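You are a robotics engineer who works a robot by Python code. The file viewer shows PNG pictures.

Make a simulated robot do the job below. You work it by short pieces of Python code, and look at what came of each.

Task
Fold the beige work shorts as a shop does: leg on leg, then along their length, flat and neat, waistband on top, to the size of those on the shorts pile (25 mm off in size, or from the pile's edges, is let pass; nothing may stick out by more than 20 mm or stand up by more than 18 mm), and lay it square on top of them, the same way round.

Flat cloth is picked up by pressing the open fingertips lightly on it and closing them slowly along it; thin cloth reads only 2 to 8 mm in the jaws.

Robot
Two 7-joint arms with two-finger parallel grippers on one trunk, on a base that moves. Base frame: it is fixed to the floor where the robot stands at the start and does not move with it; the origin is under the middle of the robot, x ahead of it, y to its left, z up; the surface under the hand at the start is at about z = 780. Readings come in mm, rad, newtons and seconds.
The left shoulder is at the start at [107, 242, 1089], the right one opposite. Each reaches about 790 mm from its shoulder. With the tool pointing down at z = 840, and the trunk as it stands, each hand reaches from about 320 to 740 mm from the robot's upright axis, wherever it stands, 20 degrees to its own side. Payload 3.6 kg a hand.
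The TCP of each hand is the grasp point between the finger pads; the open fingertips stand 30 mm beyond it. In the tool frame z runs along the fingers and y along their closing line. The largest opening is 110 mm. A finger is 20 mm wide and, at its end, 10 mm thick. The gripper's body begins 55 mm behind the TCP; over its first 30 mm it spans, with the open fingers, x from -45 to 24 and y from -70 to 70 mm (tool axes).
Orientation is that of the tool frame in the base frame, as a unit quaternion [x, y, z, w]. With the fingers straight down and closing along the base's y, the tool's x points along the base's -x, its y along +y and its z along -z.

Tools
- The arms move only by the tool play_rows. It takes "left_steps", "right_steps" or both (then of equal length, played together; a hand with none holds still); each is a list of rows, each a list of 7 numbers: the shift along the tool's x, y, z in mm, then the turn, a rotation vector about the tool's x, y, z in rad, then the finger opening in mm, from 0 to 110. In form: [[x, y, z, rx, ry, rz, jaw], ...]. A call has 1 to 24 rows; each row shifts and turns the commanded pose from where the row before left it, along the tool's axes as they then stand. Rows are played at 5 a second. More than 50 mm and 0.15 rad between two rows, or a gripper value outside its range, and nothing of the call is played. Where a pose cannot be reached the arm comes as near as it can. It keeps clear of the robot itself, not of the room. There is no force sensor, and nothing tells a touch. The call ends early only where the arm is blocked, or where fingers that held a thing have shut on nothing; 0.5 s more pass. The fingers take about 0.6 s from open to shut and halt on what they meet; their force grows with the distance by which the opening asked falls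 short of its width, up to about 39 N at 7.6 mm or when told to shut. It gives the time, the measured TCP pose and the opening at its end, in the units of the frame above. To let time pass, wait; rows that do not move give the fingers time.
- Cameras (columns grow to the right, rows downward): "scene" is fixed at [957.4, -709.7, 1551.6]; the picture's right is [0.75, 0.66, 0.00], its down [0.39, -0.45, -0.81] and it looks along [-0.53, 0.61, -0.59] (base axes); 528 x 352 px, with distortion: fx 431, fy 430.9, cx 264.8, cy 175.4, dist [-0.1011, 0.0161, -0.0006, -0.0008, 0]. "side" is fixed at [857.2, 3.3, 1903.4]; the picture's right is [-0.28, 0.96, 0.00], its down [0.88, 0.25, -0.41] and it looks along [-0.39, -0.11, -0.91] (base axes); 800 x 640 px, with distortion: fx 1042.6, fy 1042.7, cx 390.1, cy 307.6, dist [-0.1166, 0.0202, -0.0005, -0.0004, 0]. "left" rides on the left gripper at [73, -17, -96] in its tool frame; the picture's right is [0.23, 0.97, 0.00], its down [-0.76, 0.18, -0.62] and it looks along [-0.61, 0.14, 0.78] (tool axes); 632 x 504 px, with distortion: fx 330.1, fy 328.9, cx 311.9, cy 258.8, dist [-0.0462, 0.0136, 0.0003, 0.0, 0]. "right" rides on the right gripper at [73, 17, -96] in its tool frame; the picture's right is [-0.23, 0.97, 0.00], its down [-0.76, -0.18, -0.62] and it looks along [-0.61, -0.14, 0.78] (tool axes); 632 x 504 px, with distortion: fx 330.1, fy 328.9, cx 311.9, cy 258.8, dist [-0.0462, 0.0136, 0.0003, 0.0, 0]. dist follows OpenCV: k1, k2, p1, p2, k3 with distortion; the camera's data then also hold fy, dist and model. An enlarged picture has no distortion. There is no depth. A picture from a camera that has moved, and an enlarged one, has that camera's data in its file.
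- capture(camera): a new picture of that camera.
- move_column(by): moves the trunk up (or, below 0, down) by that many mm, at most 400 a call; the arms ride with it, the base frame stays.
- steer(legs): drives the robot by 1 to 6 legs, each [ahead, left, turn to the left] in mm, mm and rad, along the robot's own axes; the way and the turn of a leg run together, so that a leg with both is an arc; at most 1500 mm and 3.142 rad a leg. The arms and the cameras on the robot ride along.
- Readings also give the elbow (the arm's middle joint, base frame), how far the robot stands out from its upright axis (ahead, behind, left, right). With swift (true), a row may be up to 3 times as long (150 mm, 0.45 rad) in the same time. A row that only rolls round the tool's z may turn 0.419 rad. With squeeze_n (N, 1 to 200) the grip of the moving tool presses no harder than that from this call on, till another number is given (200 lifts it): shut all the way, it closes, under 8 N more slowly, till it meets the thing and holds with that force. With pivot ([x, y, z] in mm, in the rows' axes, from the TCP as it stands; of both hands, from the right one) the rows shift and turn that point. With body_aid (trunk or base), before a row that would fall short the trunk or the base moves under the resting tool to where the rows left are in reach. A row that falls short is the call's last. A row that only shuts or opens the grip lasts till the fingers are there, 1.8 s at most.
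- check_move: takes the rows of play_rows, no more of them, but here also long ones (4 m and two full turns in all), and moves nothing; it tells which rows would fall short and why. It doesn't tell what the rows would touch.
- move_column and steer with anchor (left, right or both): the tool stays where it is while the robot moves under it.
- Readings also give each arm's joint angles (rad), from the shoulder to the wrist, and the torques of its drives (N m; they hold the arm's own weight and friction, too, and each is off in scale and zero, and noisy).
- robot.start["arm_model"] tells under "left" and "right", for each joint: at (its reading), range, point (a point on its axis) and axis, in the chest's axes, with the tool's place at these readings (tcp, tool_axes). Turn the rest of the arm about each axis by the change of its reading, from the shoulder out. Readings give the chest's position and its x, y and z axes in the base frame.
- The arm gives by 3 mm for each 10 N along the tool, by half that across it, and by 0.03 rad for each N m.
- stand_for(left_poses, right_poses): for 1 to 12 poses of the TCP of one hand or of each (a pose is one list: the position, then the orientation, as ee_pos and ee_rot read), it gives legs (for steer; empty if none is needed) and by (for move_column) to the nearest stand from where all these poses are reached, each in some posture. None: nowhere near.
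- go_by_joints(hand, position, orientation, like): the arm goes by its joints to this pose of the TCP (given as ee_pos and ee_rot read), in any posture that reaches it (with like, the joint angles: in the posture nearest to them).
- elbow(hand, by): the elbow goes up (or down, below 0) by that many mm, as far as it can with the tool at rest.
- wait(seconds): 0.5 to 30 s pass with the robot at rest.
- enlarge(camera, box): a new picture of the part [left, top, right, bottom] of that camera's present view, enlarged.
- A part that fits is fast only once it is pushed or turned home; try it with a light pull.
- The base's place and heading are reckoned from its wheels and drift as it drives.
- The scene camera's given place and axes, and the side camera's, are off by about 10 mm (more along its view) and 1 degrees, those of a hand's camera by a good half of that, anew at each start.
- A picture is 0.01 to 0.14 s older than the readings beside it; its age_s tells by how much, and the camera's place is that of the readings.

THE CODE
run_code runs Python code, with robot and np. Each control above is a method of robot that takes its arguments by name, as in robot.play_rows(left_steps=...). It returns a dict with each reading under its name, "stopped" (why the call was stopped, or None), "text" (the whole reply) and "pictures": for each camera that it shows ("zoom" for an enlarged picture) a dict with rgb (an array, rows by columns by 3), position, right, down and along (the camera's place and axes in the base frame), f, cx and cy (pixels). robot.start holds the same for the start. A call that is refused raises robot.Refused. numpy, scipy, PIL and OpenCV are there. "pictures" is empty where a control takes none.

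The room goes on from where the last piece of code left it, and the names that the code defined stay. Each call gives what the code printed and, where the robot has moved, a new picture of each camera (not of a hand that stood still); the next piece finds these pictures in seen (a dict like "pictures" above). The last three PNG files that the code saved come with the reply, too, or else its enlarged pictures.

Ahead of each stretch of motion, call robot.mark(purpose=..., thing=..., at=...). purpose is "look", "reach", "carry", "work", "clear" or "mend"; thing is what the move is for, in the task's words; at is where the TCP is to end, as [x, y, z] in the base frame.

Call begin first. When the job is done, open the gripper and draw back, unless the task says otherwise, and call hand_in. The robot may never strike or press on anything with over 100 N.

Request:
begin()

```text
The code runs in /workdir/runs/start0.
t: 0.0
left_ee_pos: [394.3, 112.8, 1097.8]
left_ee_rot: [0.002, 1.0, 0.002, -0.003]
left_width: 110.0
left_joint angles: [2.548, 0.585, -1.716, 2.004, 2.854, -1.916, 1.988]
left_joint torques: [14.62, -0.25, 3.81, -2.0, -0.04, 0.01, -0.08]
left_elbow: [314.8, 389.9, 1271.2]
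right_ee_pos: [344.5, -220.9, 1095.2]
right_ee_rot: [-0.002, 1.0, -0.001, 0.003]
right_width: 110.0
right_joint angles: [2.257, 0.972, -1.278, 2.267, -1.855, 2.405, -2.625]
right_joint torques: [9.94, -2.36, 4.24, -3.82, 0.02, -0.07, -0.1]
right_elbow: [283.1, -484.0, 1181.1]
trunk travel left (down, up): [-207.0, 556.0]
robot x, y, heading: [-5.8, -1.2, -0.0]
stands out: [450.0, 270.0, 450.0, 550.0]
chest position: [88.4, -0.3, 1093.7]
chest axes: [[0.9698, 0.0, -0.2438], [0.0, 1.0, 0.0001], [0.2438, -0.0001, 0.9698]]
at 0 s; pictures: scene, right, left, side
```

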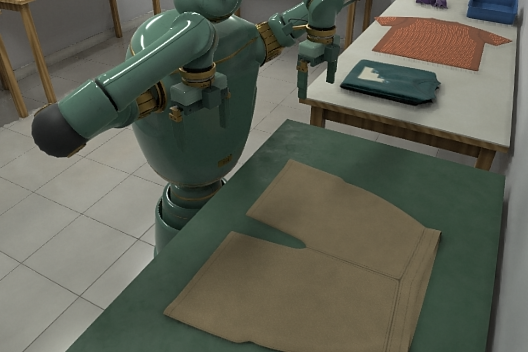

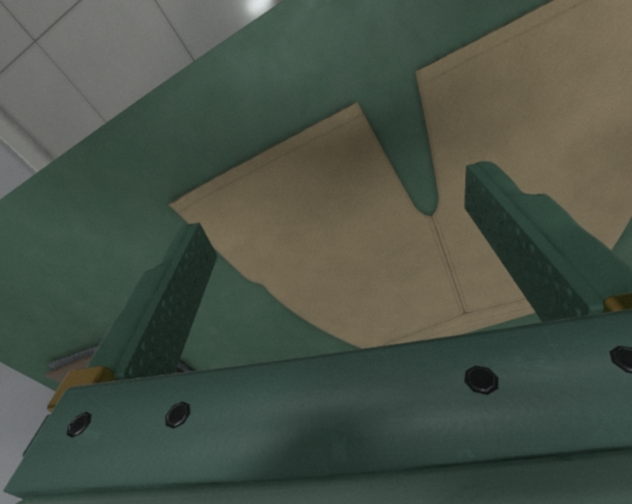

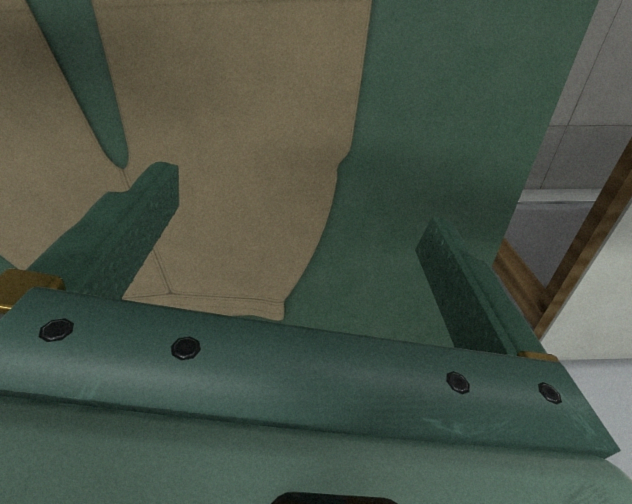

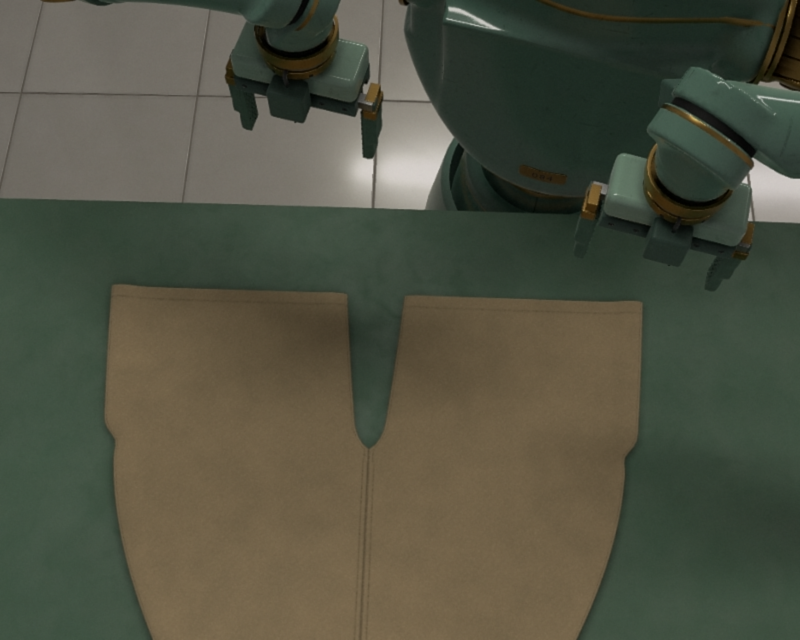

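```python
import json, os
print(os.getcwd())
s=robot.start
for k,v in s.items():
    if k not in('pictures','text'): print(k, v)
for c,p in s['pictures'].items():
    print(c,{k:v for k,v in p.items() if k!='rgb'})
from PIL import Image
r=robot.enlarge(camera='right',box=[0,280,240,440])
r=robot.enlarge(camera='scene',box=[300,0,528,152])
r=robot.enlarge(camera='scene',box=[130,140,480,352])
```

```text
/workdir/runs/start0
stopped None
t 0.0
left_ee_pos [394.3, 112.8, 1097.8]
left_ee_rot [0.002, 1.0, 0.002, -0.003]
left_width 110.0
left_joint angles [2.548, 0.585, -1.716, 2.004, 2.854, -1.916, 1.988]
left_joint torques [14.62, -0.25, 3.81, -2.0, -0.04, 0.01, -0.08]
left_elbow [314.8, 389.9, 1271.2]
right_ee_pos [344.5, -220.9, 1095.2]
right_ee_rot [-0.002, 1.0, -0.001, 0.003]
right_width 110.0
right_joint angles [2.257, 0.972, -1.278, 2.267, -1.855, 2.405, -2.625]
right_joint torques [9.94, -2.36, 4.24, -3.82, 0.02, -0.07, -0.1]
right_elbow [283.1, -484.0, 1181.1]
trunk travel left (down, up) [-207.0, 556.0]
robot x, y, heading [-5.8, -1.2, -0.0]
stands out [450.0, 270.0, 450.0, 550.0]
chest position [88.4, -0.3, 1093.7]
chest axes [[0.9698, 0.0, -0.2438], [0.0, 1.0, 0.0001], [0.2438, -0.0001, 0.9698]]
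arm_model {'left': {'at': [2.54905, 0.58469, -1.71636, 2.00364, 2.85379, -1.91672, 1.98863], 'range': [[-1.15192, 2.96706], [-0.40143, 2.56563], [-2.56563, 2.56563], [0.03491, 2.51327], [-2.86234, 2.86234], [-2.86234, 2.86234], [-3.00197, 3.00197]], 'point': [[19.3, 173.7, 0.1], [19.3, 241.8, 0.1], [62.9, 293.4, 64.9], [176.9, 389.9, 226.9], [212.0, 304.1, 254.1], [249.4, 112.1, 263.5], [262.6, 112.3, 210.1]], 'axis': [[0.0, -1.0, 0.0001], [-0.8298, 0.0, 0.558], [-0.4653, -0.552, -0.6919], [0.7763, 0.1209, -0.6186], [-0.1907, 0.9805, -0.0477], [-0.8877, 0.3519, 0.297], [-0.2401, -0.0036, 0.9707]], 'slides': [False, False, False, False, False, False, False], 'tcp': [295.0, 112.8, 79.0], 'tool_axes': [[-0.9708, 0.003, -0.2401], [0.0021, 1.0, 0.0043], [0.2401, 0.0036, -0.9707]]}, 'right': {'at': [2.25584, 0.9725, -1.27776, 2.26753, -1.85476, 2.40541, -2.6255], 'range': [[-1.15192, 2.96706], [-0.40143, 2.56563], [-2.56563, 2.56563], [0.03491, 2.51327], [-2.86234, 2.86234], [-2.86234, 2.86234], [-3.00197, 3.00197]], 'point': [[19.3, -173.6, 0.2], [19.3, -241.6, 0.2], [60.1, -319.0, 33.6], [167.9, -483.7, 132.6], [190.2, -405.1, 184.2], [199.9, -220.3, 248.2], [213.8, -220.4, 195.0]], 'axis': [[0.0, -1.0, 0.0001], [0.6331, -0.0001, -0.774], [0.436, -0.8262, 0.3567], [-0.7909, -0.1627, 0.5899], [0.0496, 0.9438, 0.3267], [-0.2904, 0.7506, -0.5935], [0.2512, -0.0018, -0.9679]], 'slides': [False, False, False, False, False, False, False], 'tcp': [247.7, -220.6, 64.3], 'tool_axes': [[-0.9679, -0.0037, -0.2512], [-0.0031, 1.0, -0.0027], [0.2512, -0.0018, -0.9679]]}}
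scene {'position': array([ 957.4, -709.7, 1551.6]), 'right': array([0.7549, 0.6559, 0.    ]), 'down': array([ 0.3874, -0.4459, -0.8069]), 'along': array([-0.5293,  0.6091, -0.5907]), 'f': 431.0, 'cx': 264.8, 'cy': 175.4, 'fy': 430.9, 'dist': array([-0.1011,  0.0161, -0.0006, -0.0008,  0.    ]), 'model': 'radial', 'age_s': 0.093}
right {'position': array([ 271.4, -204.4, 1190.5]), 'right': array([ 0.224 ,  0.9746, -0.0015]), 'down': array([ 0.7581, -0.1733,  0.6288]), 'along': array([ 0.6125, -0.142 , -0.7776]), 'f': 330.1, 'cx': 311.9, 'cy': 258.8, 'fy': 328.9, 'dist': array([-0.0462,  0.0136,  0.0003,  0.    ,  0.    ]), 'model': 'radial', 'age_s': 0.025}
left {'position': array([ 321.7,   96.4, 1193.1]), 'right': array([-0.2239,  0.9746,  0.0034]), 'down': array([0.7652, 0.1736, 0.6199]), 'along': array([ 0.6036,  0.1414, -0.7847]), 'f': 330.1, 'cx': 311.9, 'cy': 258.8, 'fy': 328.9, 'dist': array([-0.0462,  0.0136,  0.0003,  0.    ,  0.    ]), 'model': 'radial', 'age_s': 0.049}
side {'position': array([ 857.2,    3.3, 1903.4]), 'right': array([-0.279 ,  0.9603,  0.    ]), 'down': array([ 0.877 ,  0.2548, -0.4073]), 'along': array([-0.3911, -0.1136, -0.9133]), 'f': 1042.6, 'cx': 390.1, 'cy': 307.6, 'fy': 1042.7, 'dist': array([-0.1166,  0.0202, -0.0005, -0.0004,  0.    ]), 'model': 'radial', 'age_s': 0.101}
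at 0 s; pictures: 002_zoom.png, 003_zoom.png, 004_zoom.png
```

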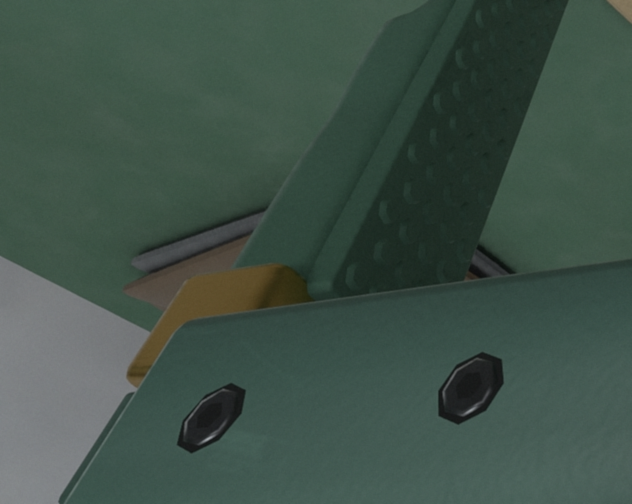

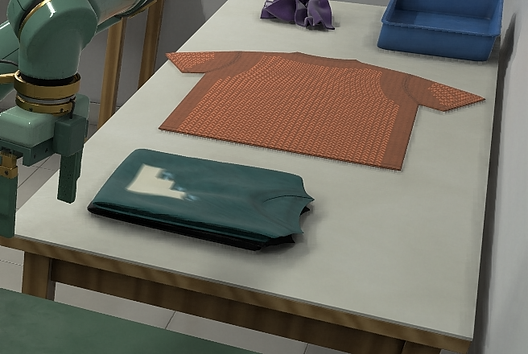

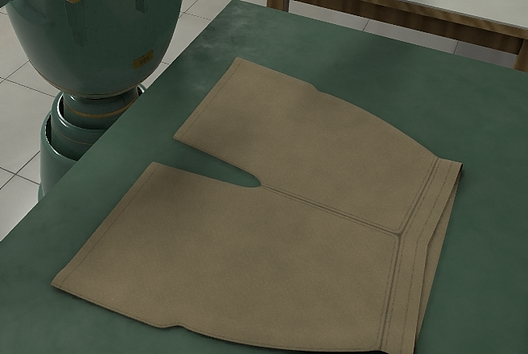

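```python
import cv2
def ray(p,u,v):
    u=np.atleast_1d(np.array(u,float));v=np.atleast_1d(np.array(v,float))
    K=np.array([[p['f'],0,p['cx']],[0,p.get('fy',p['f']),p['cy']],[0,0,1]])
    d=p.get('dist',None)
    pts=np.stack([u,v],-1).reshape(-1,1,2)
    n=cv2.undistortPointsIter(pts,K,np.array(d) if d is not None else np.zeros(5),None,None,(3,50,1e-9)).reshape(-1,2)
    return n[:,:1]*np.array(p['right'])+n[:,1:]*np.array(p['down'])+np.array(p['along'])
def px(p,u,v,z=780):
    d=ray(p,u,v);o=np.array(p['position'])
    t=(z-o[2])/d[:,2]
    return (o+d*t[:,None]).squeeze()
def proj(p,X):
    X=np.atleast_2d(np.array(X,float))-np.array(p['position'])
    x=X@np.array(p['right']);y=X@np.array(p['down']);z=X@np.array(p['along'])
    x=x/z;y=y/z
    d=p.get('dist',None)
    if d is not None:
        k1,k2,p1,p2,k3=d; r2=x*x+y*y; rad=1+k1*r2+k2*r2*r2+k3*r2**3
        x,y=x*rad+2*p1*x*y+p2*(r2+2*x*x), y*rad+p1*(r2+2*y*y)+2*p2*x*y
    uv=np.stack([p['f']*x+p['cx'],p.get('fy',p['f'])*y+p['cy']],-1)
    uv[z<=0]=-1e4
    return uv.squeeze()
def ortho(p,x0,x1,y0,y1,z=780,res=1.0,grid=50,name=None,gain=1.0):
    # picture: up = +x, left = +y
    xs=np.arange(x1,x0,-res);ys=np.arange(y1,y0,-res)
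    Y,X=np.meshgrid(ys,xs)
    uv=proj(p,np.stack([X.ravel(),Y.ravel(),np.full(X.size,z)],-1))
    mu=uv[:,0].reshape(X.shape).astype(np.float32);mv=uv[:,1].reshape(X.shape).astype(np.float32)
    im=cv2.remap(np.ascontiguousarray(p['rgb']),mu,mv,cv2.INTER_CUBIC)
    im=np.clip(im.astype(float)*gain,0,255).astype(np.uint8)
    if grid:
        ov=im.copy()
        for x in range(int(np.ceil(x0/grid))*grid,int(x1)+1,grid):
            r=int(round((x1-x)/res)); cv2.line(ov,(0,r),(im.shape[1],r),(255,255,0),1)
        for y in range(int(np.ceil(y0/grid))*grid,int(y1)+1,grid):
            c=int(round((y1-y)/res)); cv2.line(ov,(c,0),(c,im.shape[0]),(255,255,0),1)
        im=cv2.addWeighted(ov,0.25,im,0.75,0)
        g2=grid*(2 if grid/res<45 else 1)
        for x in range(int(np.ceil(x0/g2))*g2,int(x1)+1,g2):
            r=int(round((x1-x)/res)); cv2.putText(im,str(x),(2,r+4),0,0.38,(255,255,255),1)
        for y in range(int(np.ceil(y0/g2))*g2,int(y1)+1,g2):
            c=int(round((y1-y)/res)); cv2.putText(im,str(y),(c-14,12),0,0.38,(255,255,255),1)
    if name: Image.fromarray(im).save(name)
    return im
P0=robot.start['pictures']
ortho(P0['scene'],200,1100,-900,500,res=1.4,name='a.png',gain=1.3)
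ortho(P0['side'],200,1100,-900,500,res=1.4,name='b.png',gain=1.3)
ortho(P0['right'],200,1100,-1100,300,res=1.4,name='c.png',gain=1.3)
```

```text
at 0 s; pictures: a.png, b.png, c.png
```

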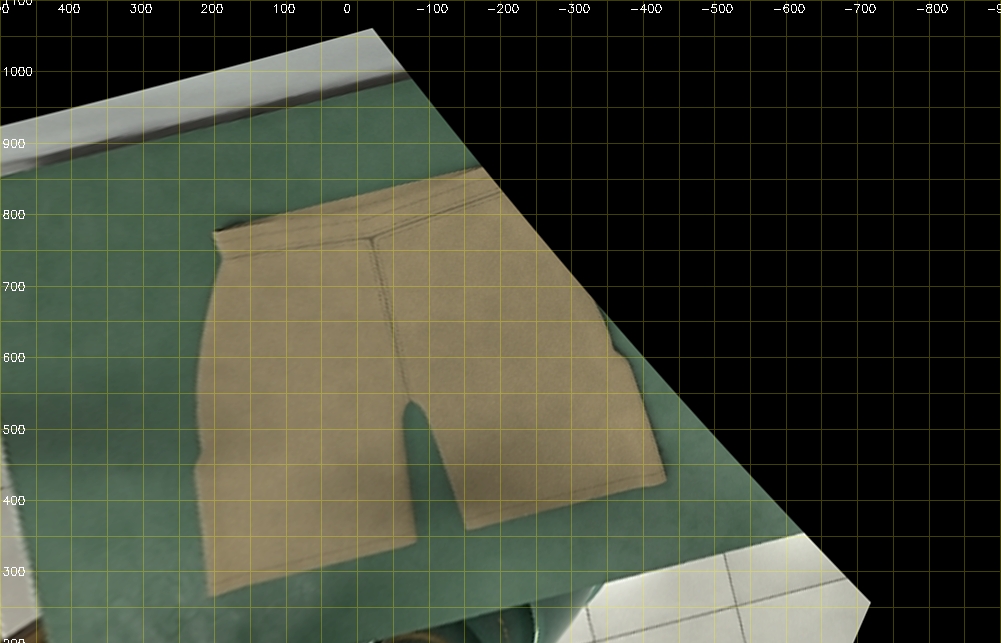

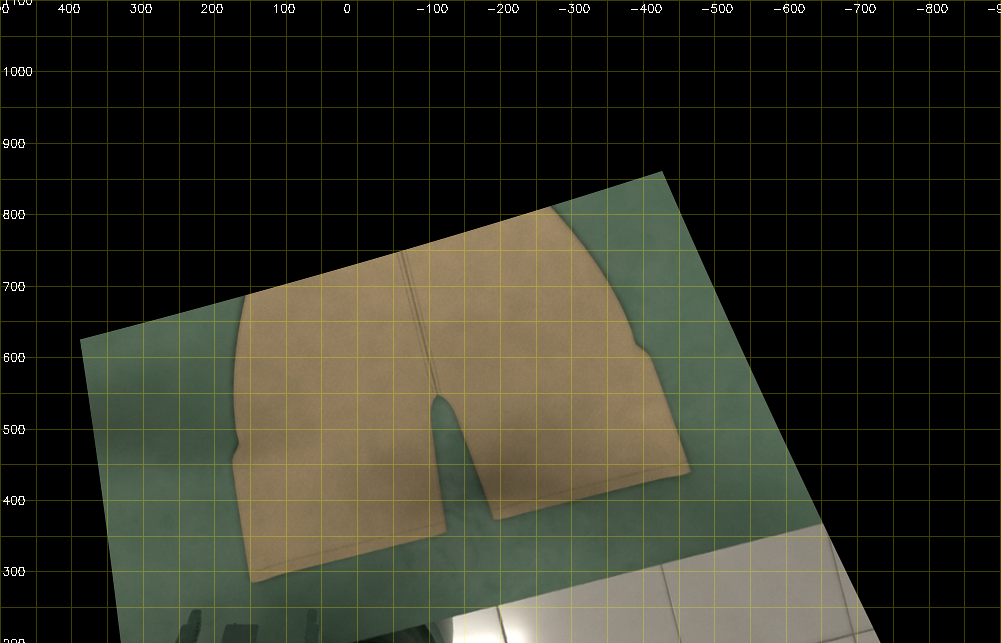

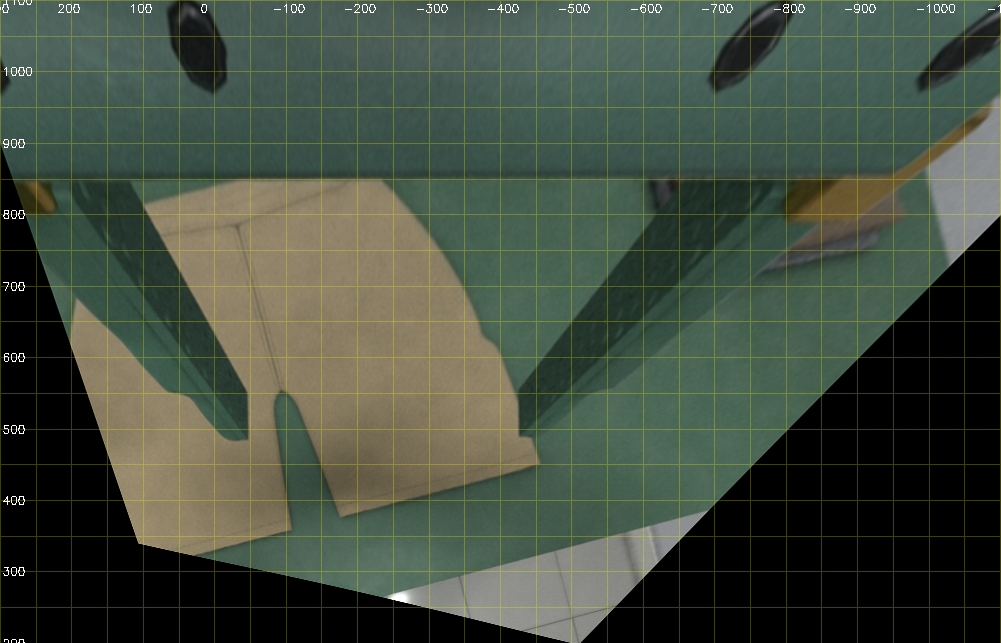

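```python
from scipy.spatial.transform import Rotation as Rot, Slerp
state=dict(robot.start)
def upd(r):
    for k,v in r.items():
        if k not in('pictures','text'): state[k]=v
    return r
def pose(h):
    return np.array(state[h+'_ee_pos'],float), Rot.from_quat(state[h+'_ee_rot'])
R0=Rot.from_quat([0,1,0,0])
def ori(yaw=0,pitch=0,roll=0):
    # degrees. yaw about z; pitch>0: fingers point ahead (along the yawed x); roll>0: fingers point to the yawed left
    return Rot.from_euler('z',yaw,degrees=True)*Rot.from_euler('y',-pitch,degrees=True)*Rot.from_euler('x',roll,degrees=True)*R0
def rows_from(p,R,wps):
    rows=[]
    for (q,Q,j) in wps:
        d=R.inv().apply(np.array(q,float)-p); rv=(R.inv()*Q).as_rotvec()
        rows.append([*map(float,d),*map(float,rv),float(j)])
        p,R=np.array(q,float),Q
    return rows
def seg(p,R,j0,q,Q,j1,n=None,step=45,ang=0.14,ease=False):
    q=np.array(q,float)
    if n is None: n=int(max(1,np.ceil(np.linalg.norm(q-p)/step),np.ceil((R.inv()*Q).magnitude()/ang)))
    sl=Slerp([0,1],Rot.concatenate([R,Q]))
    out=[]
    for i in range(1,n+1):
        t=i/n
        if ease: t=0.5*t+0.5*(0.5-0.5*np.cos(np.pi*t))
        out.append((p+(q-p)*t,sl(t),j0+(j1-j0)*t))
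    return out
def show(r):
    print('stopped',r.get('stopped'))
    for k in ['t','left_ee_pos','left_ee_rot','left_width','right_ee_pos','right_ee_rot','right_width','left_elbow','right_elbow','robot x, y, heading','chest position','trunk travel left (down, up)']:
        if k in r: print(' ',k,r[k])
p,R=pose('right')
Q=ori(-35,22)
w=seg(p,R,110,[590,-560,1140],Q,110)
rows=rows_from(p,R,w)
r=robot.check_move(right_steps=rows)
print(r['text'])
print(Q.as_matrix())
```

```text
right hand would fall short: row 8, 10 (row 8: joint 1, 7 at its end (1 is at the shoulder); short by 33.0 mm and 0.035 rad; another posture of the arm reaches the last pose; with body_aid the robot looks for a place from which the rows are in reach)
[[-7.59504550e-01  5.73576436e-01  3.06859757e-01]
 [ 5.31810811e-01  8.19152044e-01 -2.14865515e-01]
 [-3.74606593e-01  1.38777878e-17 -9.27183855e-01]]
at 0 s; pictures: scene, side
```

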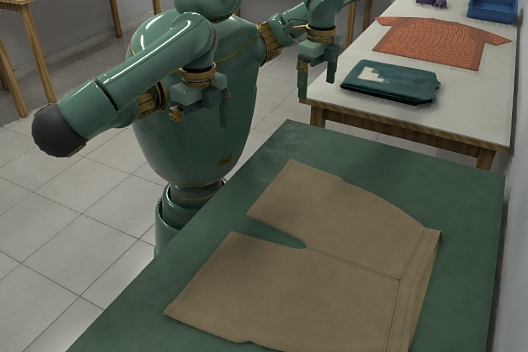

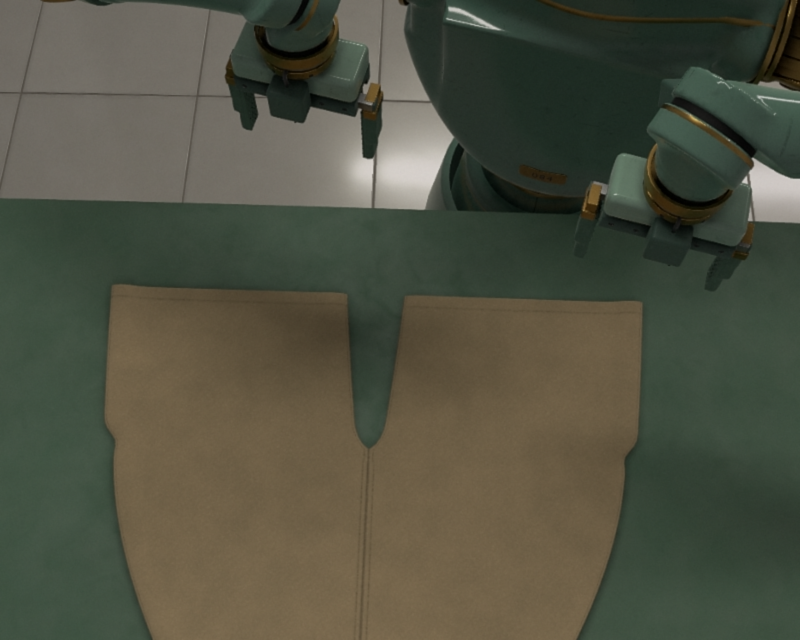

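```python
AM=robot.start['arm_model']
def rodr(a,t):
    K=np.array([[0,-a[2],a[1]],[a[2],0,-a[0]],[-a[1],a[0],0]])
    return np.eye(3)+np.sin(t)*K+(1-np.cos(t))*K@K
MOD={}
for h in AM:
    m=AM[h]; ax=np.array(m['axis']); ax/=np.linalg.norm(ax,axis=1)[:,None]
    T=Rot.from_matrix(np.array(m['tool_axes']).T).as_matrix()
    MOD[h]=dict(at=np.array(m['at']),rng=np.array(m['range']),pt=np.array(m['point']),ax=ax,tcp=np.array(m['tcp']),T=T)
def fk_chest(h,q):
    m=MOD[h]; R=np.eye(3); t=np.zeros(3); pts=[];axs=[]
    for i in range(7):
        pts.append(R@m['pt'][i]+t); axs.append(R@m['ax'][i])
        Ri=rodr(m['ax'][i],q[i]-m['at'][i]); ti=m['pt'][i]-Ri@m['pt'][i]
        t=R@ti+t; R=R@Ri
    return R@m['tcp']+t, R@m['T'], np.array(pts), np.array(axs)
def chest():
    return np.array(state['chest position'],float), Rot.from_matrix(np.array(state['chest axes']).T).as_matrix()
def fk(h,q,ch=None):
    c,C=ch or chest()
    p,R,pts,axs=fk_chest(h,q)
    return C@p+c, C@R, pts@C.T+c, axs@C.T
for h in MOD:
    p,R,pts,axs=fk(h,state[h+'_joint angles']); print(h,p,Rot.from_matrix(R).as_quat(),pts.round(0))
def ik(h,p,R,q0,ch=None,it=60,marg=0.03,center=0.0):
    q=np.array(q0,float); rng=MOD[h]['rng']; Rm=R.as_matrix()
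    lo=rng[:,0]+marg;hi=rng[:,1]-marg
    for k in range(it):
        pp,RR,pts,axs=fk(h,q,ch)
        e=np.concatenate([(p-pp)/300,Rot.from_matrix(Rm@RR.T).as_rotvec()])
        if np.linalg.norm(e)<1e-3 and (center==0 or k>5): break
        J=np.concatenate([np.cross(axs,pp-pts).T/300,axs.T])
        free=np.ones(7,bool)
        for _ in range(3):
            Jf=J*free
            Ji=Jf.T@np.linalg.inv(Jf@Jf.T+1e-3*np.eye(6))
            dq=Ji@e
            if center and k<=5:
                mid=rng.mean(1);hw=(rng[:,1]-rng[:,0])/2
                g=-((q-mid)/hw)**5*free
                dq=dq+center*(np.eye(7)-Ji@Jf)@g
            bad=((q+dq<lo)&(dq<0)|(q+dq>hi)&(dq>0))&free&((q<=lo+1e-6)|(q>=hi-1e-6))
            if not bad.any(): break
            free&=~bad
        n=np.abs(dq).max()
        if n>0.3: dq*=0.3/n
        q=np.clip(q+dq,lo,hi)
    pp,RR,pts,axs=fk(h,q,ch)
    return q,np.linalg.norm(p-pp),np.linalg.norm(Rot.from_matrix(Rm@RR.T).as_rotvec()),pts
import time
for tgt,yaw,pit in [([590,-560,1080],-35,22),([560,-540,1100],-35,15),([540,-520,1060],-35,25),([520,-500,1100],-30,22),([560,-540,1050],-35,15)]:
    p,R=pose('right');Q=ori(yaw,pit)
    w=seg(p,R,110,tgt,Q,110)
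    q=state['right_joint angles']
    for a,b,_ in w:
        q,e1,e2,pts=ik('right',a,b,q)
    print(tgt,q.round(2),round(e1,1),pts[3].round())
    print(robot.check_move(right_steps=rows_from(p,R,w))['text'])
```

```text
left [ 393.59804393  112.40742028 1098.15259832] [ 0.00178956  0.999994    0.00145066 -0.002587  ] [[ 107.  173. 1089.]
 [ 107.  242. 1089.]
 [ 165.  293. 1141.]
 [ 315.  390. 1270.]
 [ 356.  304. 1288.]
 [ 395.  112. 1288.]
 [ 394.  112. 1233.]]
right [ 344.48557176 -220.77617918 1095.95083323] [-1.64579552e-03  9.99988088e-01 -7.96798842e-04  4.52546193e-03] [[ 107. -174. 1089.]
 [ 107. -242. 1089.]
 [ 155. -319. 1112.]
 [ 284. -484. 1182.]
 [ 318. -405. 1226.]
 [ 343. -221. 1286.]
 [ 343. -221. 1231.]]
[590, -560, 1080] [ 2.73  0.96 -2.54  1.18 -1.76  1.55 -2.97] 1.4 [ 244. -488. 1227.]
every row is in reach
[560, -540, 1100] [ 2.83  0.98 -2.54  1.28 -1.81  1.74 -2.97] 9.9 [ 227. -493. 1234.]
right hand would fall short: row 9 (row 9: joint 3, 7 at its end (1 is at the shoulder); short by 44.0 mm and 0.07 rad; another posture of the arm reaches the last pose; with body_aid the robot looks for a place from which the rows are in reach)
[540, -520, 1060] [ 2.31  1.3  -1.72  1.62 -2.42  1.98 -2.92] 0.0 [ 207. -535. 1138.]
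every row is in reach
[520, -500, 1100] [ 2.81  1.23 -2.22  1.62 -2.18  1.95 -2.97] 0.0 [ 191. -528. 1185.]
every row is in reach
[560, -540, 1050] [ 2.71  1.05 -2.46  1.3  -1.85  1.7  -2.97] 0.1 [ 231. -504. 1208.]
every row is in reach
at 0 s; pictures: scene, side
```

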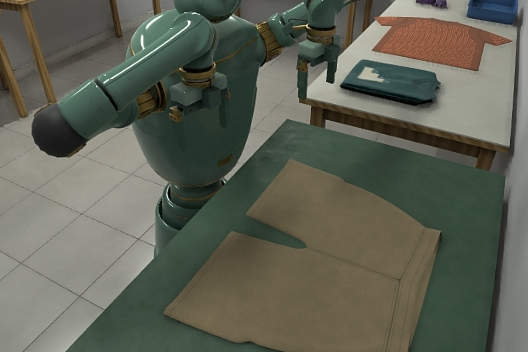

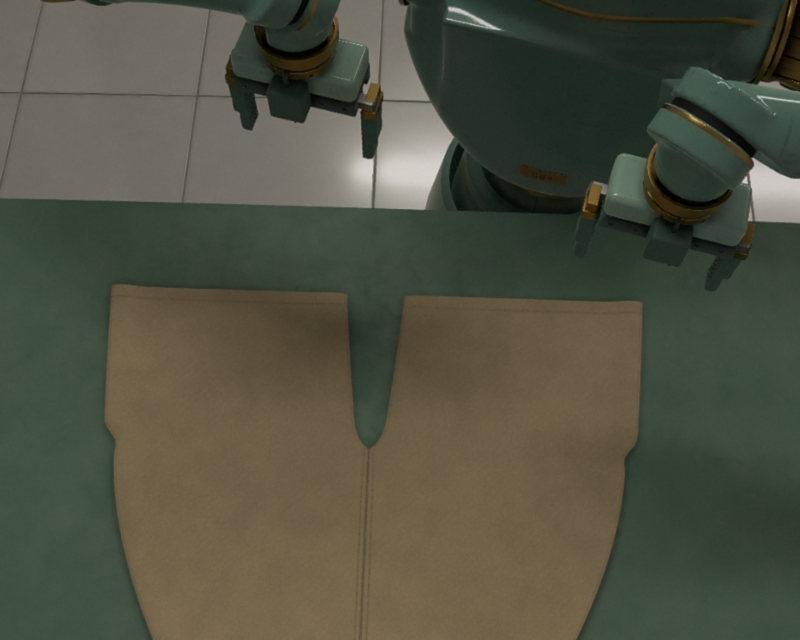

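```python
def handcam(h,p,R):
    c=dict(P0[h]); p0=np.array(robot.start[h+'_ee_pos']);Rs=Rot.from_quat(robot.start[h+'_ee_rot'])
    D=R*Rs.inv()
    c['position']=np.array(p)+D.apply(P0[h]['position']-p0)
    for k in('right','down','along'): c[k]=D.apply(P0[h][k])
    return c
tgt=[565,-530,1080];Q=ori(-33,24)
print(proj(handcam('right',tgt,Q),[[700,-600,800],[770,-920,800],[1010,-860,800],[940,-540,800]]))
p,R=pose('right')
w=seg(p,R,110,tgt,Q,110,ease=True,step=38)
rows=rows_from(p,R,w)
c=robot.check_move(right_steps=rows);print(c['text'])
if 'every row' in c['text']:
    robot.mark(purpose='look',thing='shorts pile',at=tgt)
    r=upd(robot.play_rows(right_steps=rows));show(r);print(r['right_joint angles'])
```

```text
[[329.61283649 102.25293398]
 [229.43821473 237.61976897]
 [337.13571657 259.85078854]
 [462.28677244 167.55033708]]
every row is in reach
stopped None
  t 3.1
  left_ee_pos [394.2, 112.9, 1097.7]
  left_ee_rot [0.002, 1.0, 0.002, -0.003]
  left_width 110.0
  right_ee_pos [564.1, -529.8, 1080.4]
  right_ee_rot [0.279, 0.937, -0.058, 0.201]
  right_width 110.0
  left_elbow [314.8, 389.9, 1271.2]
  right_elbow [225.9, -522.1, 1162.2]
  robot x, y, heading [-5.8, -1.2, -0.0]
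  chest position [88.3, -0.4, 1094.0]
  trunk travel left (down, up) [-207.0, 556.0]
[2.423, 1.201, -1.855, 1.436, -2.313, 1.918, -2.998]
at 3 s; pictures: scene, right, side
```

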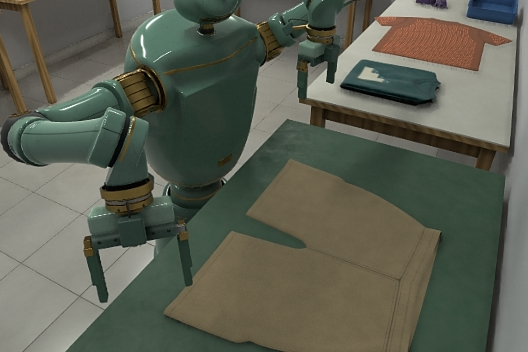

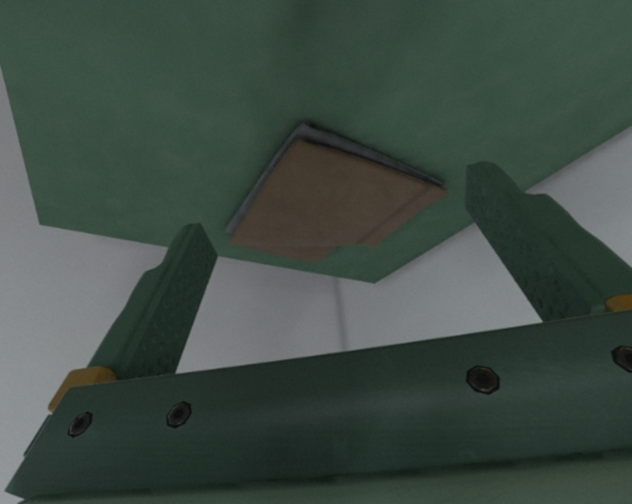

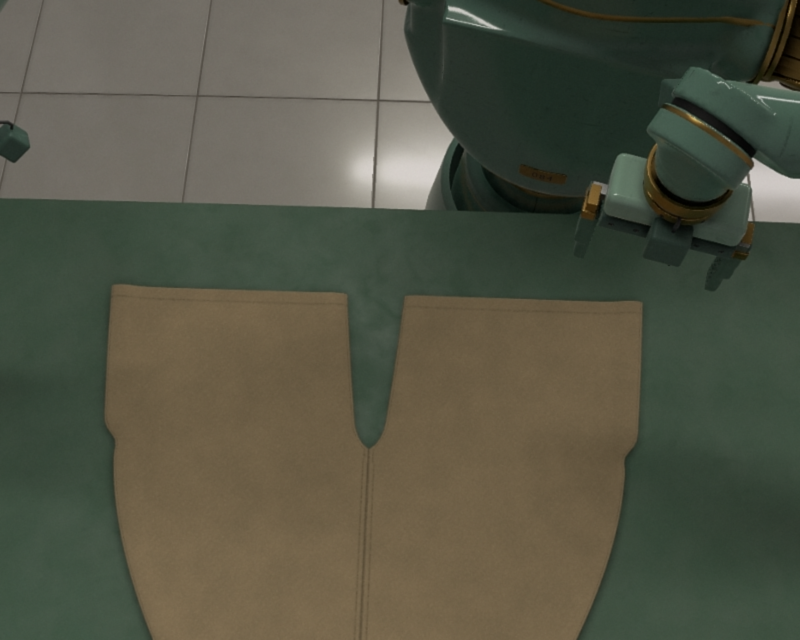

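```python
P1=dict(seen)
z1=robot.enlarge(camera='right',box=[215,95,455,287])['pictures']['zoom']
print({k:v for k,v in z1.items() if k!='rgb'})
im=np.clip(z1['rgb'].astype(float)*1.7,0,255).astype(np.uint8)
Image.fromarray(im[::-1,::-1]).resize((1264,1008),Image.LANCZOS).save('a.png')
ortho(z1,600,1150,-1050,-450,z=810,res=0.6,name='b.png',gain=1.7)
ortho(P1['right'],300,1300,-1300,-200,z=780,res=1.2,name='c.png',gain=1.5)
```

```text
{'position': array([ 485. , -458.8, 1138. ]), 'right': array([0.7056, 0.702 , 0.0956]), 'down': array([ 0.2692, -0.3904,  0.8803]), 'along': array([ 0.6554, -0.5955, -0.4645]), 'f': 849.1, 'cx': 254.9, 'cy': 430.8, 'age_s': 0.025}
at 3 s; pictures: a.png, b.png, c.png
```

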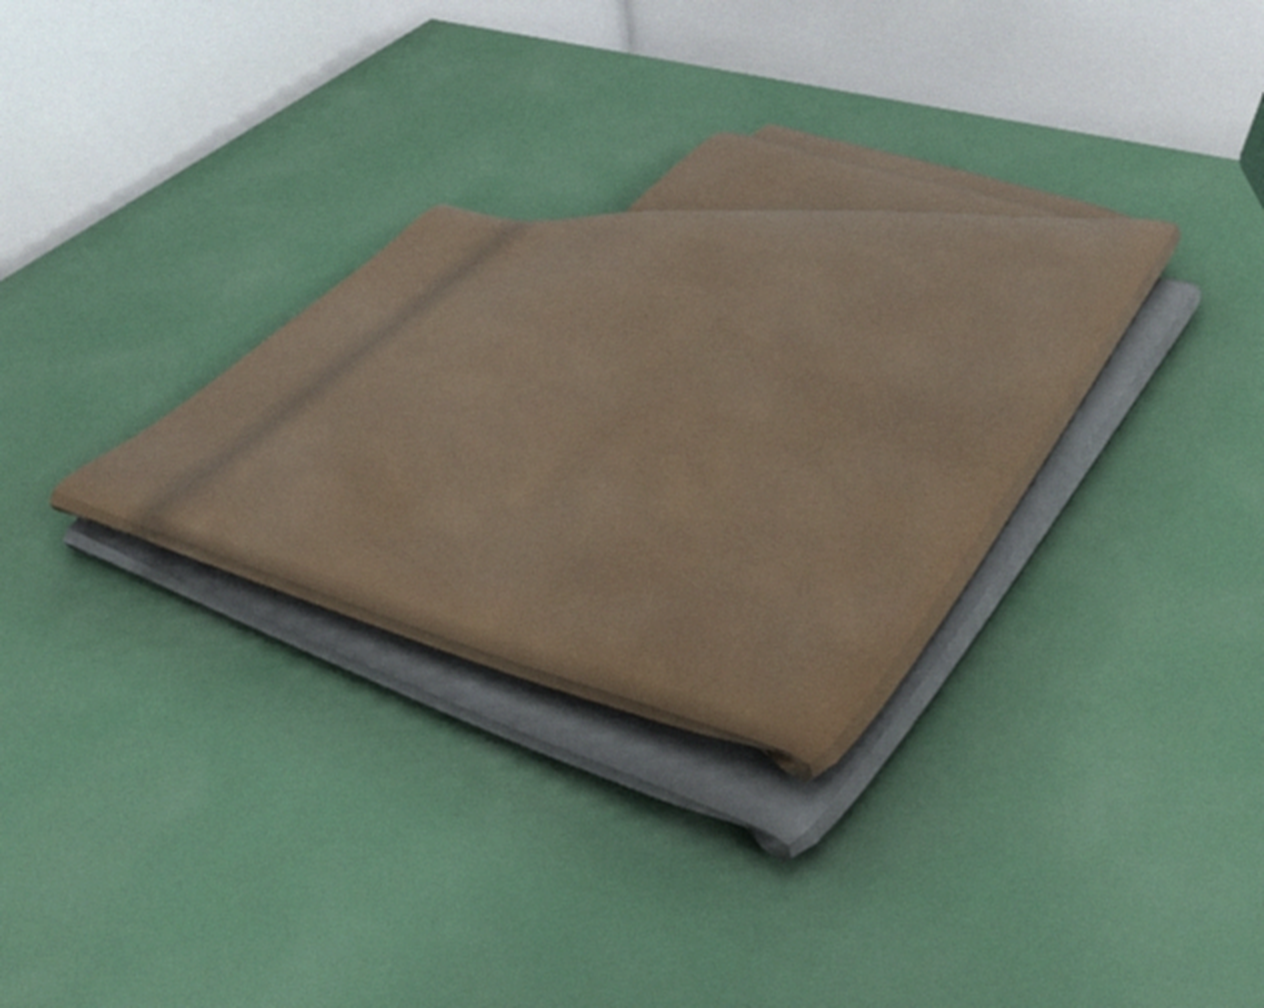

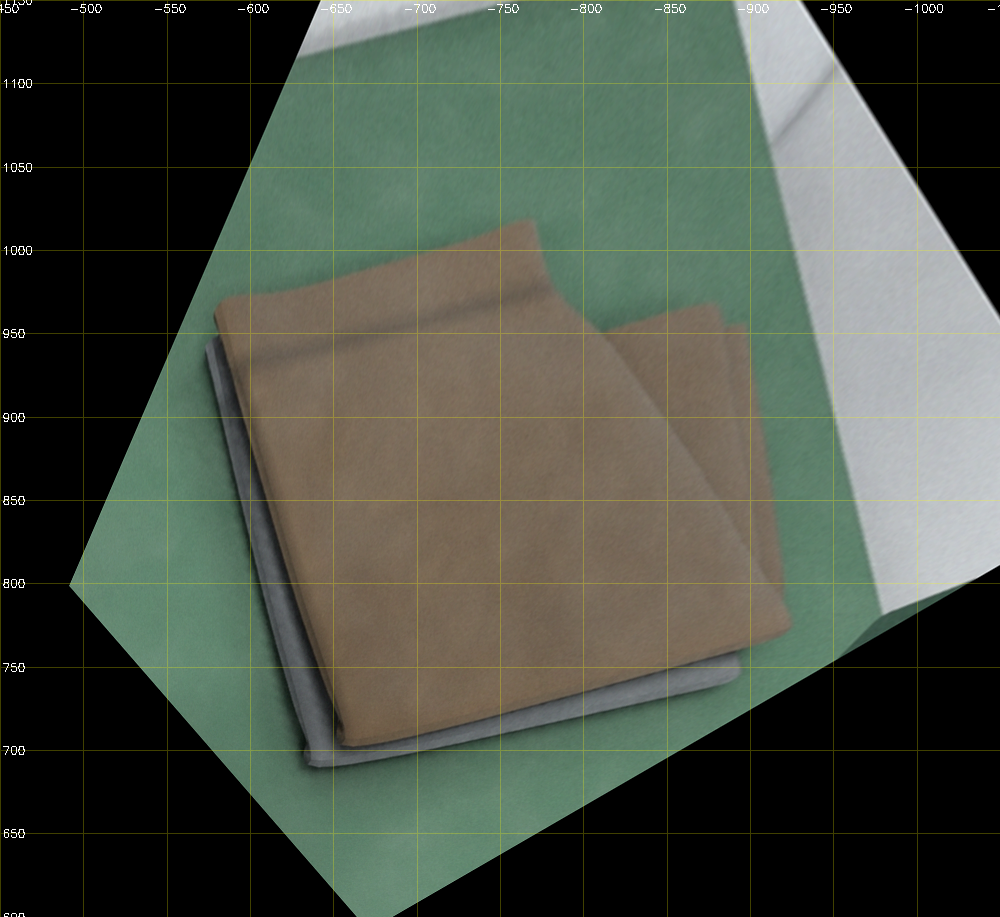

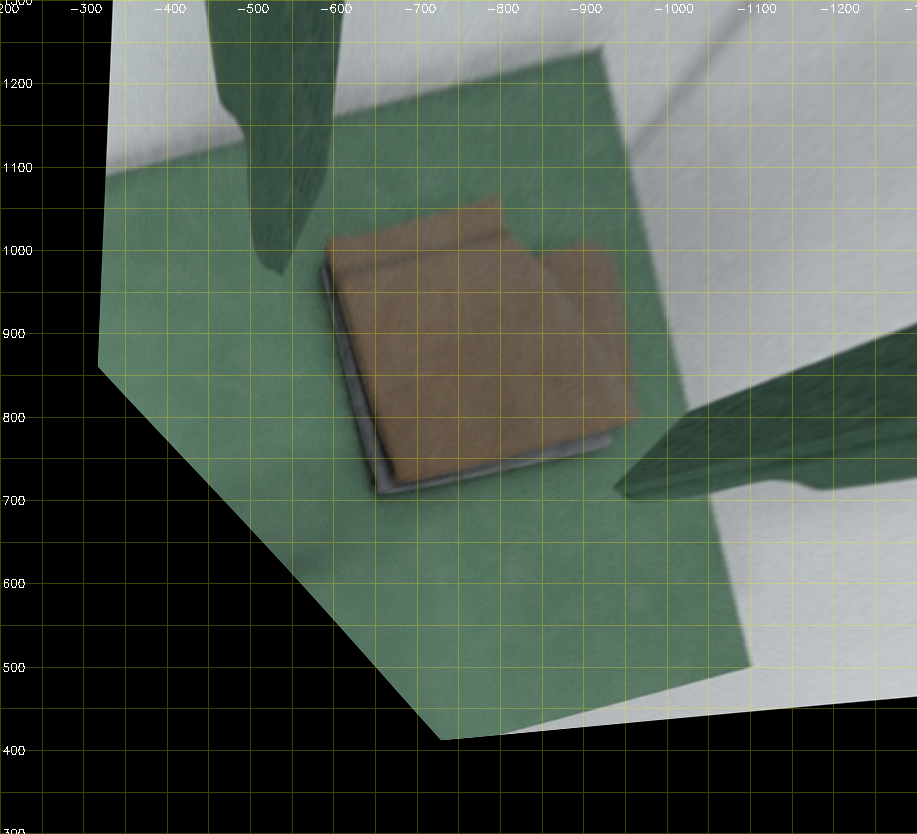

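```python
def crop(p,box,scale,name=None,gain=1.3,grid=10):
    l,t,r,b=box
    im=cv2.resize(np.ascontiguousarray(p['rgb'][t:b,l:r]),None,fx=scale,fy=scale,interpolation=cv2.INTER_CUBIC)
    im=np.clip(im.astype(float)*gain,0,255).astype(np.uint8)
    if name: Image.fromarray(im).save(name)
    return im
def beige(p,up=4,sig=0.8):
    im=cv2.GaussianBlur(p['rgb'].astype(np.float32),(0,0),sig)
    f=(im[...,0]-im[...,1])/(im[...,0]+im[...,1]+10)
    return cv2.resize(f,None,fx=up,fy=up,interpolation=cv2.INTER_CUBIC)
for c,(a,b) in {'side':((500,500),(720,500)),'scene':((300,290),(460,200)),'right':((350,220),(100,250)),'left':((250,100),(450,100))}.items():
    f=beige(P0[c],1); print(c,f[a[1],a[0]],f[b[1],b[0]])
Z={}
Z['sc1']=robot.enlarge(camera='scene',box=[330,190,480,290])['pictures']['zoom']
Z['sc2']=robot.enlarge(camera='scene',box=[320,265,450,352])['pictures']['zoom']
Z['l1']=robot.enlarge(camera='left',box=[100,200,320,340])['pictures']['zoom']
for k,n in zip(Z,'abc'):
    crop(Z[k],[0,0,Z[k]['rgb'].shape[1],Z[k]['rgb'].shape[0]],2,n+'.png',1.5)
```

```text
side 0.06810762 -0.10552891
scene 0.044862594 -0.13528453
right 0.04288676 -0.14546232
left 0.043495193 -0.14847489
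at 3 s; pictures: a.png, b.png, c.png
```

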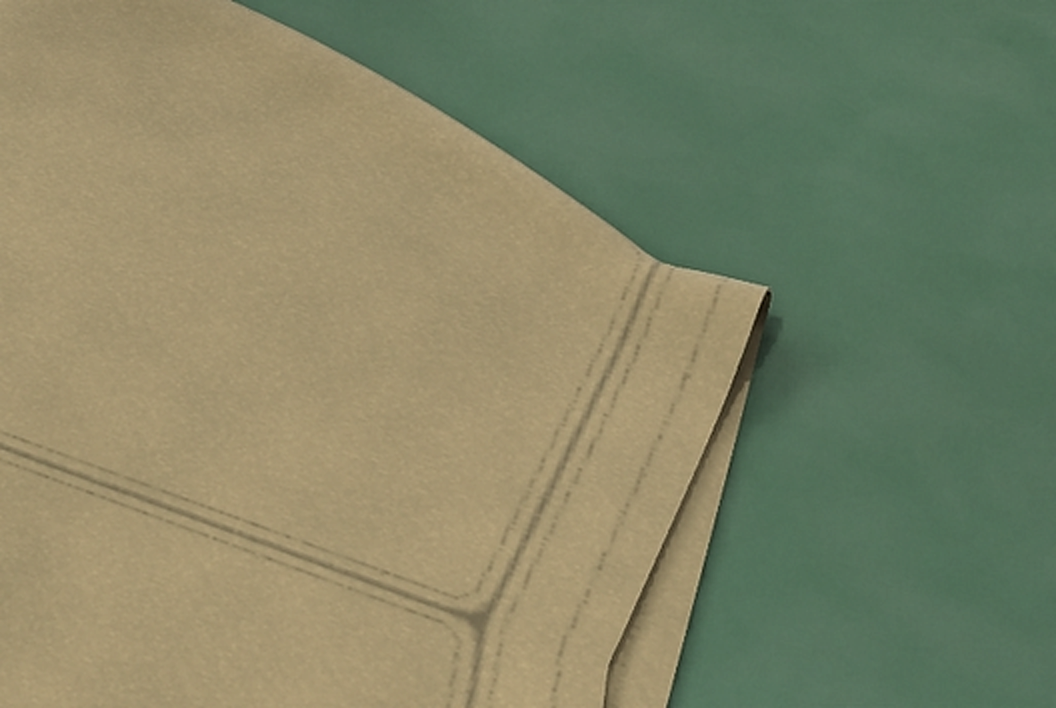

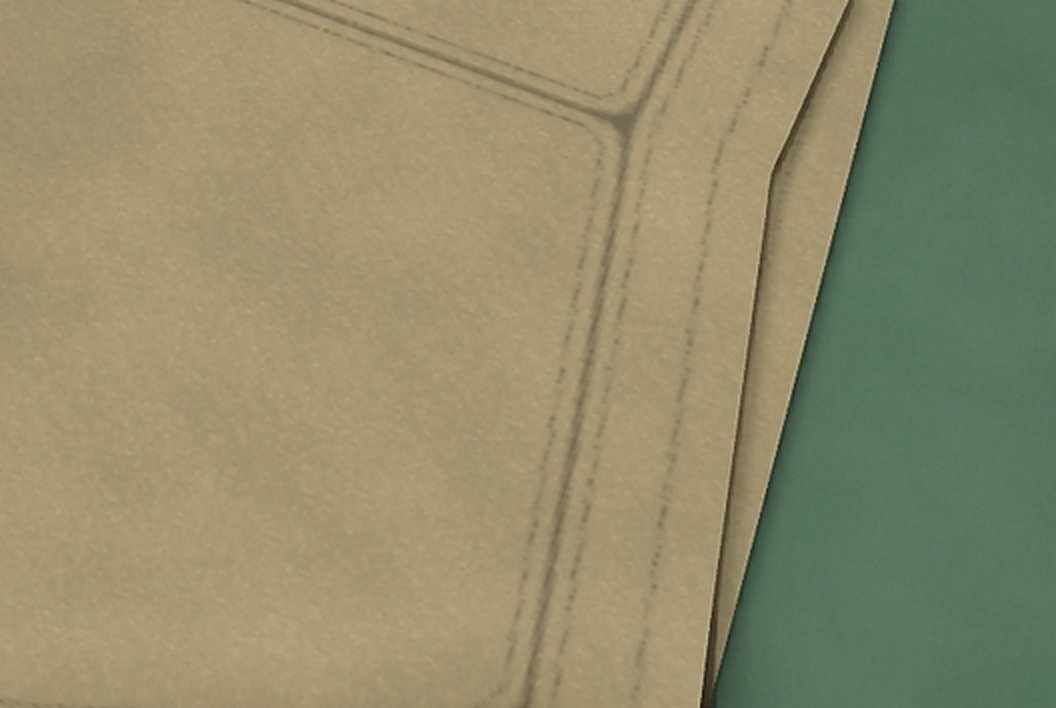

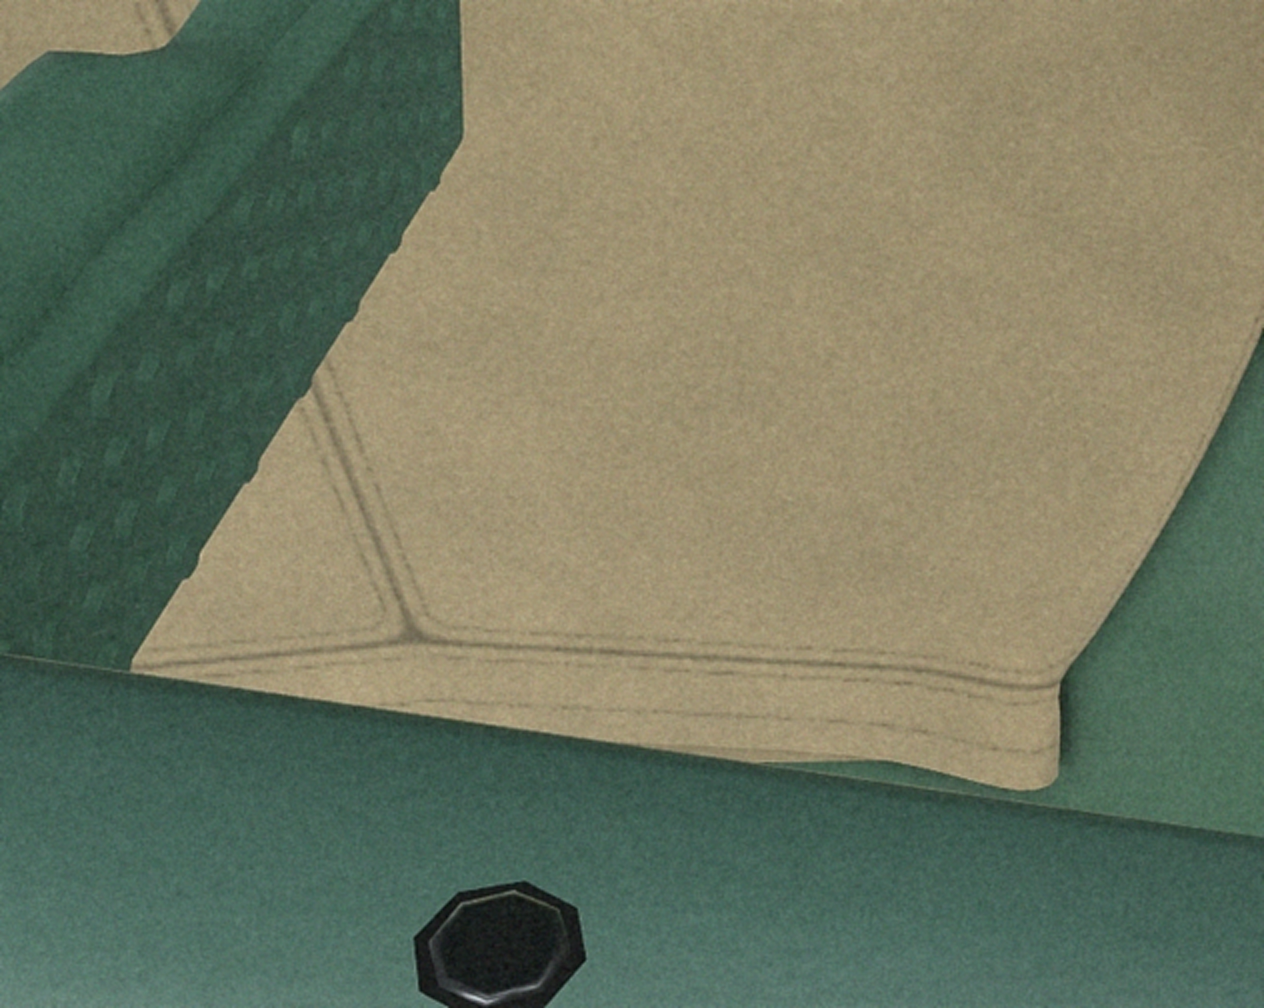

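```python
def tipbox(p,R,w):
    out=[]
    for s in(-1,1):
        out.append(np.array([p+R.apply([x,s*(w/2+y),30]) for x,y in[(-10,0),(10,0),(10,10),(-10,10)]]))
    return out
def draw_tips(cam,poses,box,scale,gain=1.6):
    im=crop(cam,box,scale,gain=gain).copy()
    for (p,R,w) in poses:
        for b in tipbox(p,R,w):
            uv=(proj(cam,b)+0.5-np.array(box[:2]))*scale-0.5
            cv2.polylines(im,[np.round(uv).astype(np.int32)],True,(255,0,0),1)
    return im
S0={h:(np.array(robot.start[h+'_ee_pos']),Rot.from_quat(robot.start[h+'_ee_rot']),110) for h in('left','right')}
S1={'right':(*pose('right'),110)}
a=draw_tips(P0['side'],S0.values(),[210,70,410,180],5);b=draw_tips(P0['side'],S0.values(),[560,200,760,310],5)
Image.fromarray(np.vstack([a,b])).save('a.png')
a=draw_tips(P0['scene'],S0.values(),[160,50,360,150],5);b=draw_tips(P1['scene'],S1.values(),[50,220,250,320],5)
Image.fromarray(np.vstack([a,b])).save('b.png')
a=draw_tips(P0['left'],[S0['left']],[120,140,480,300],3);b=draw_tips(P0['right'],[S0['right']],[160,140,520,300],3)
Image.fromarray(np.vstack([a,b])).save('c.png')
```

```text
at 3 s; pictures: a.png, b.png, c.png
```

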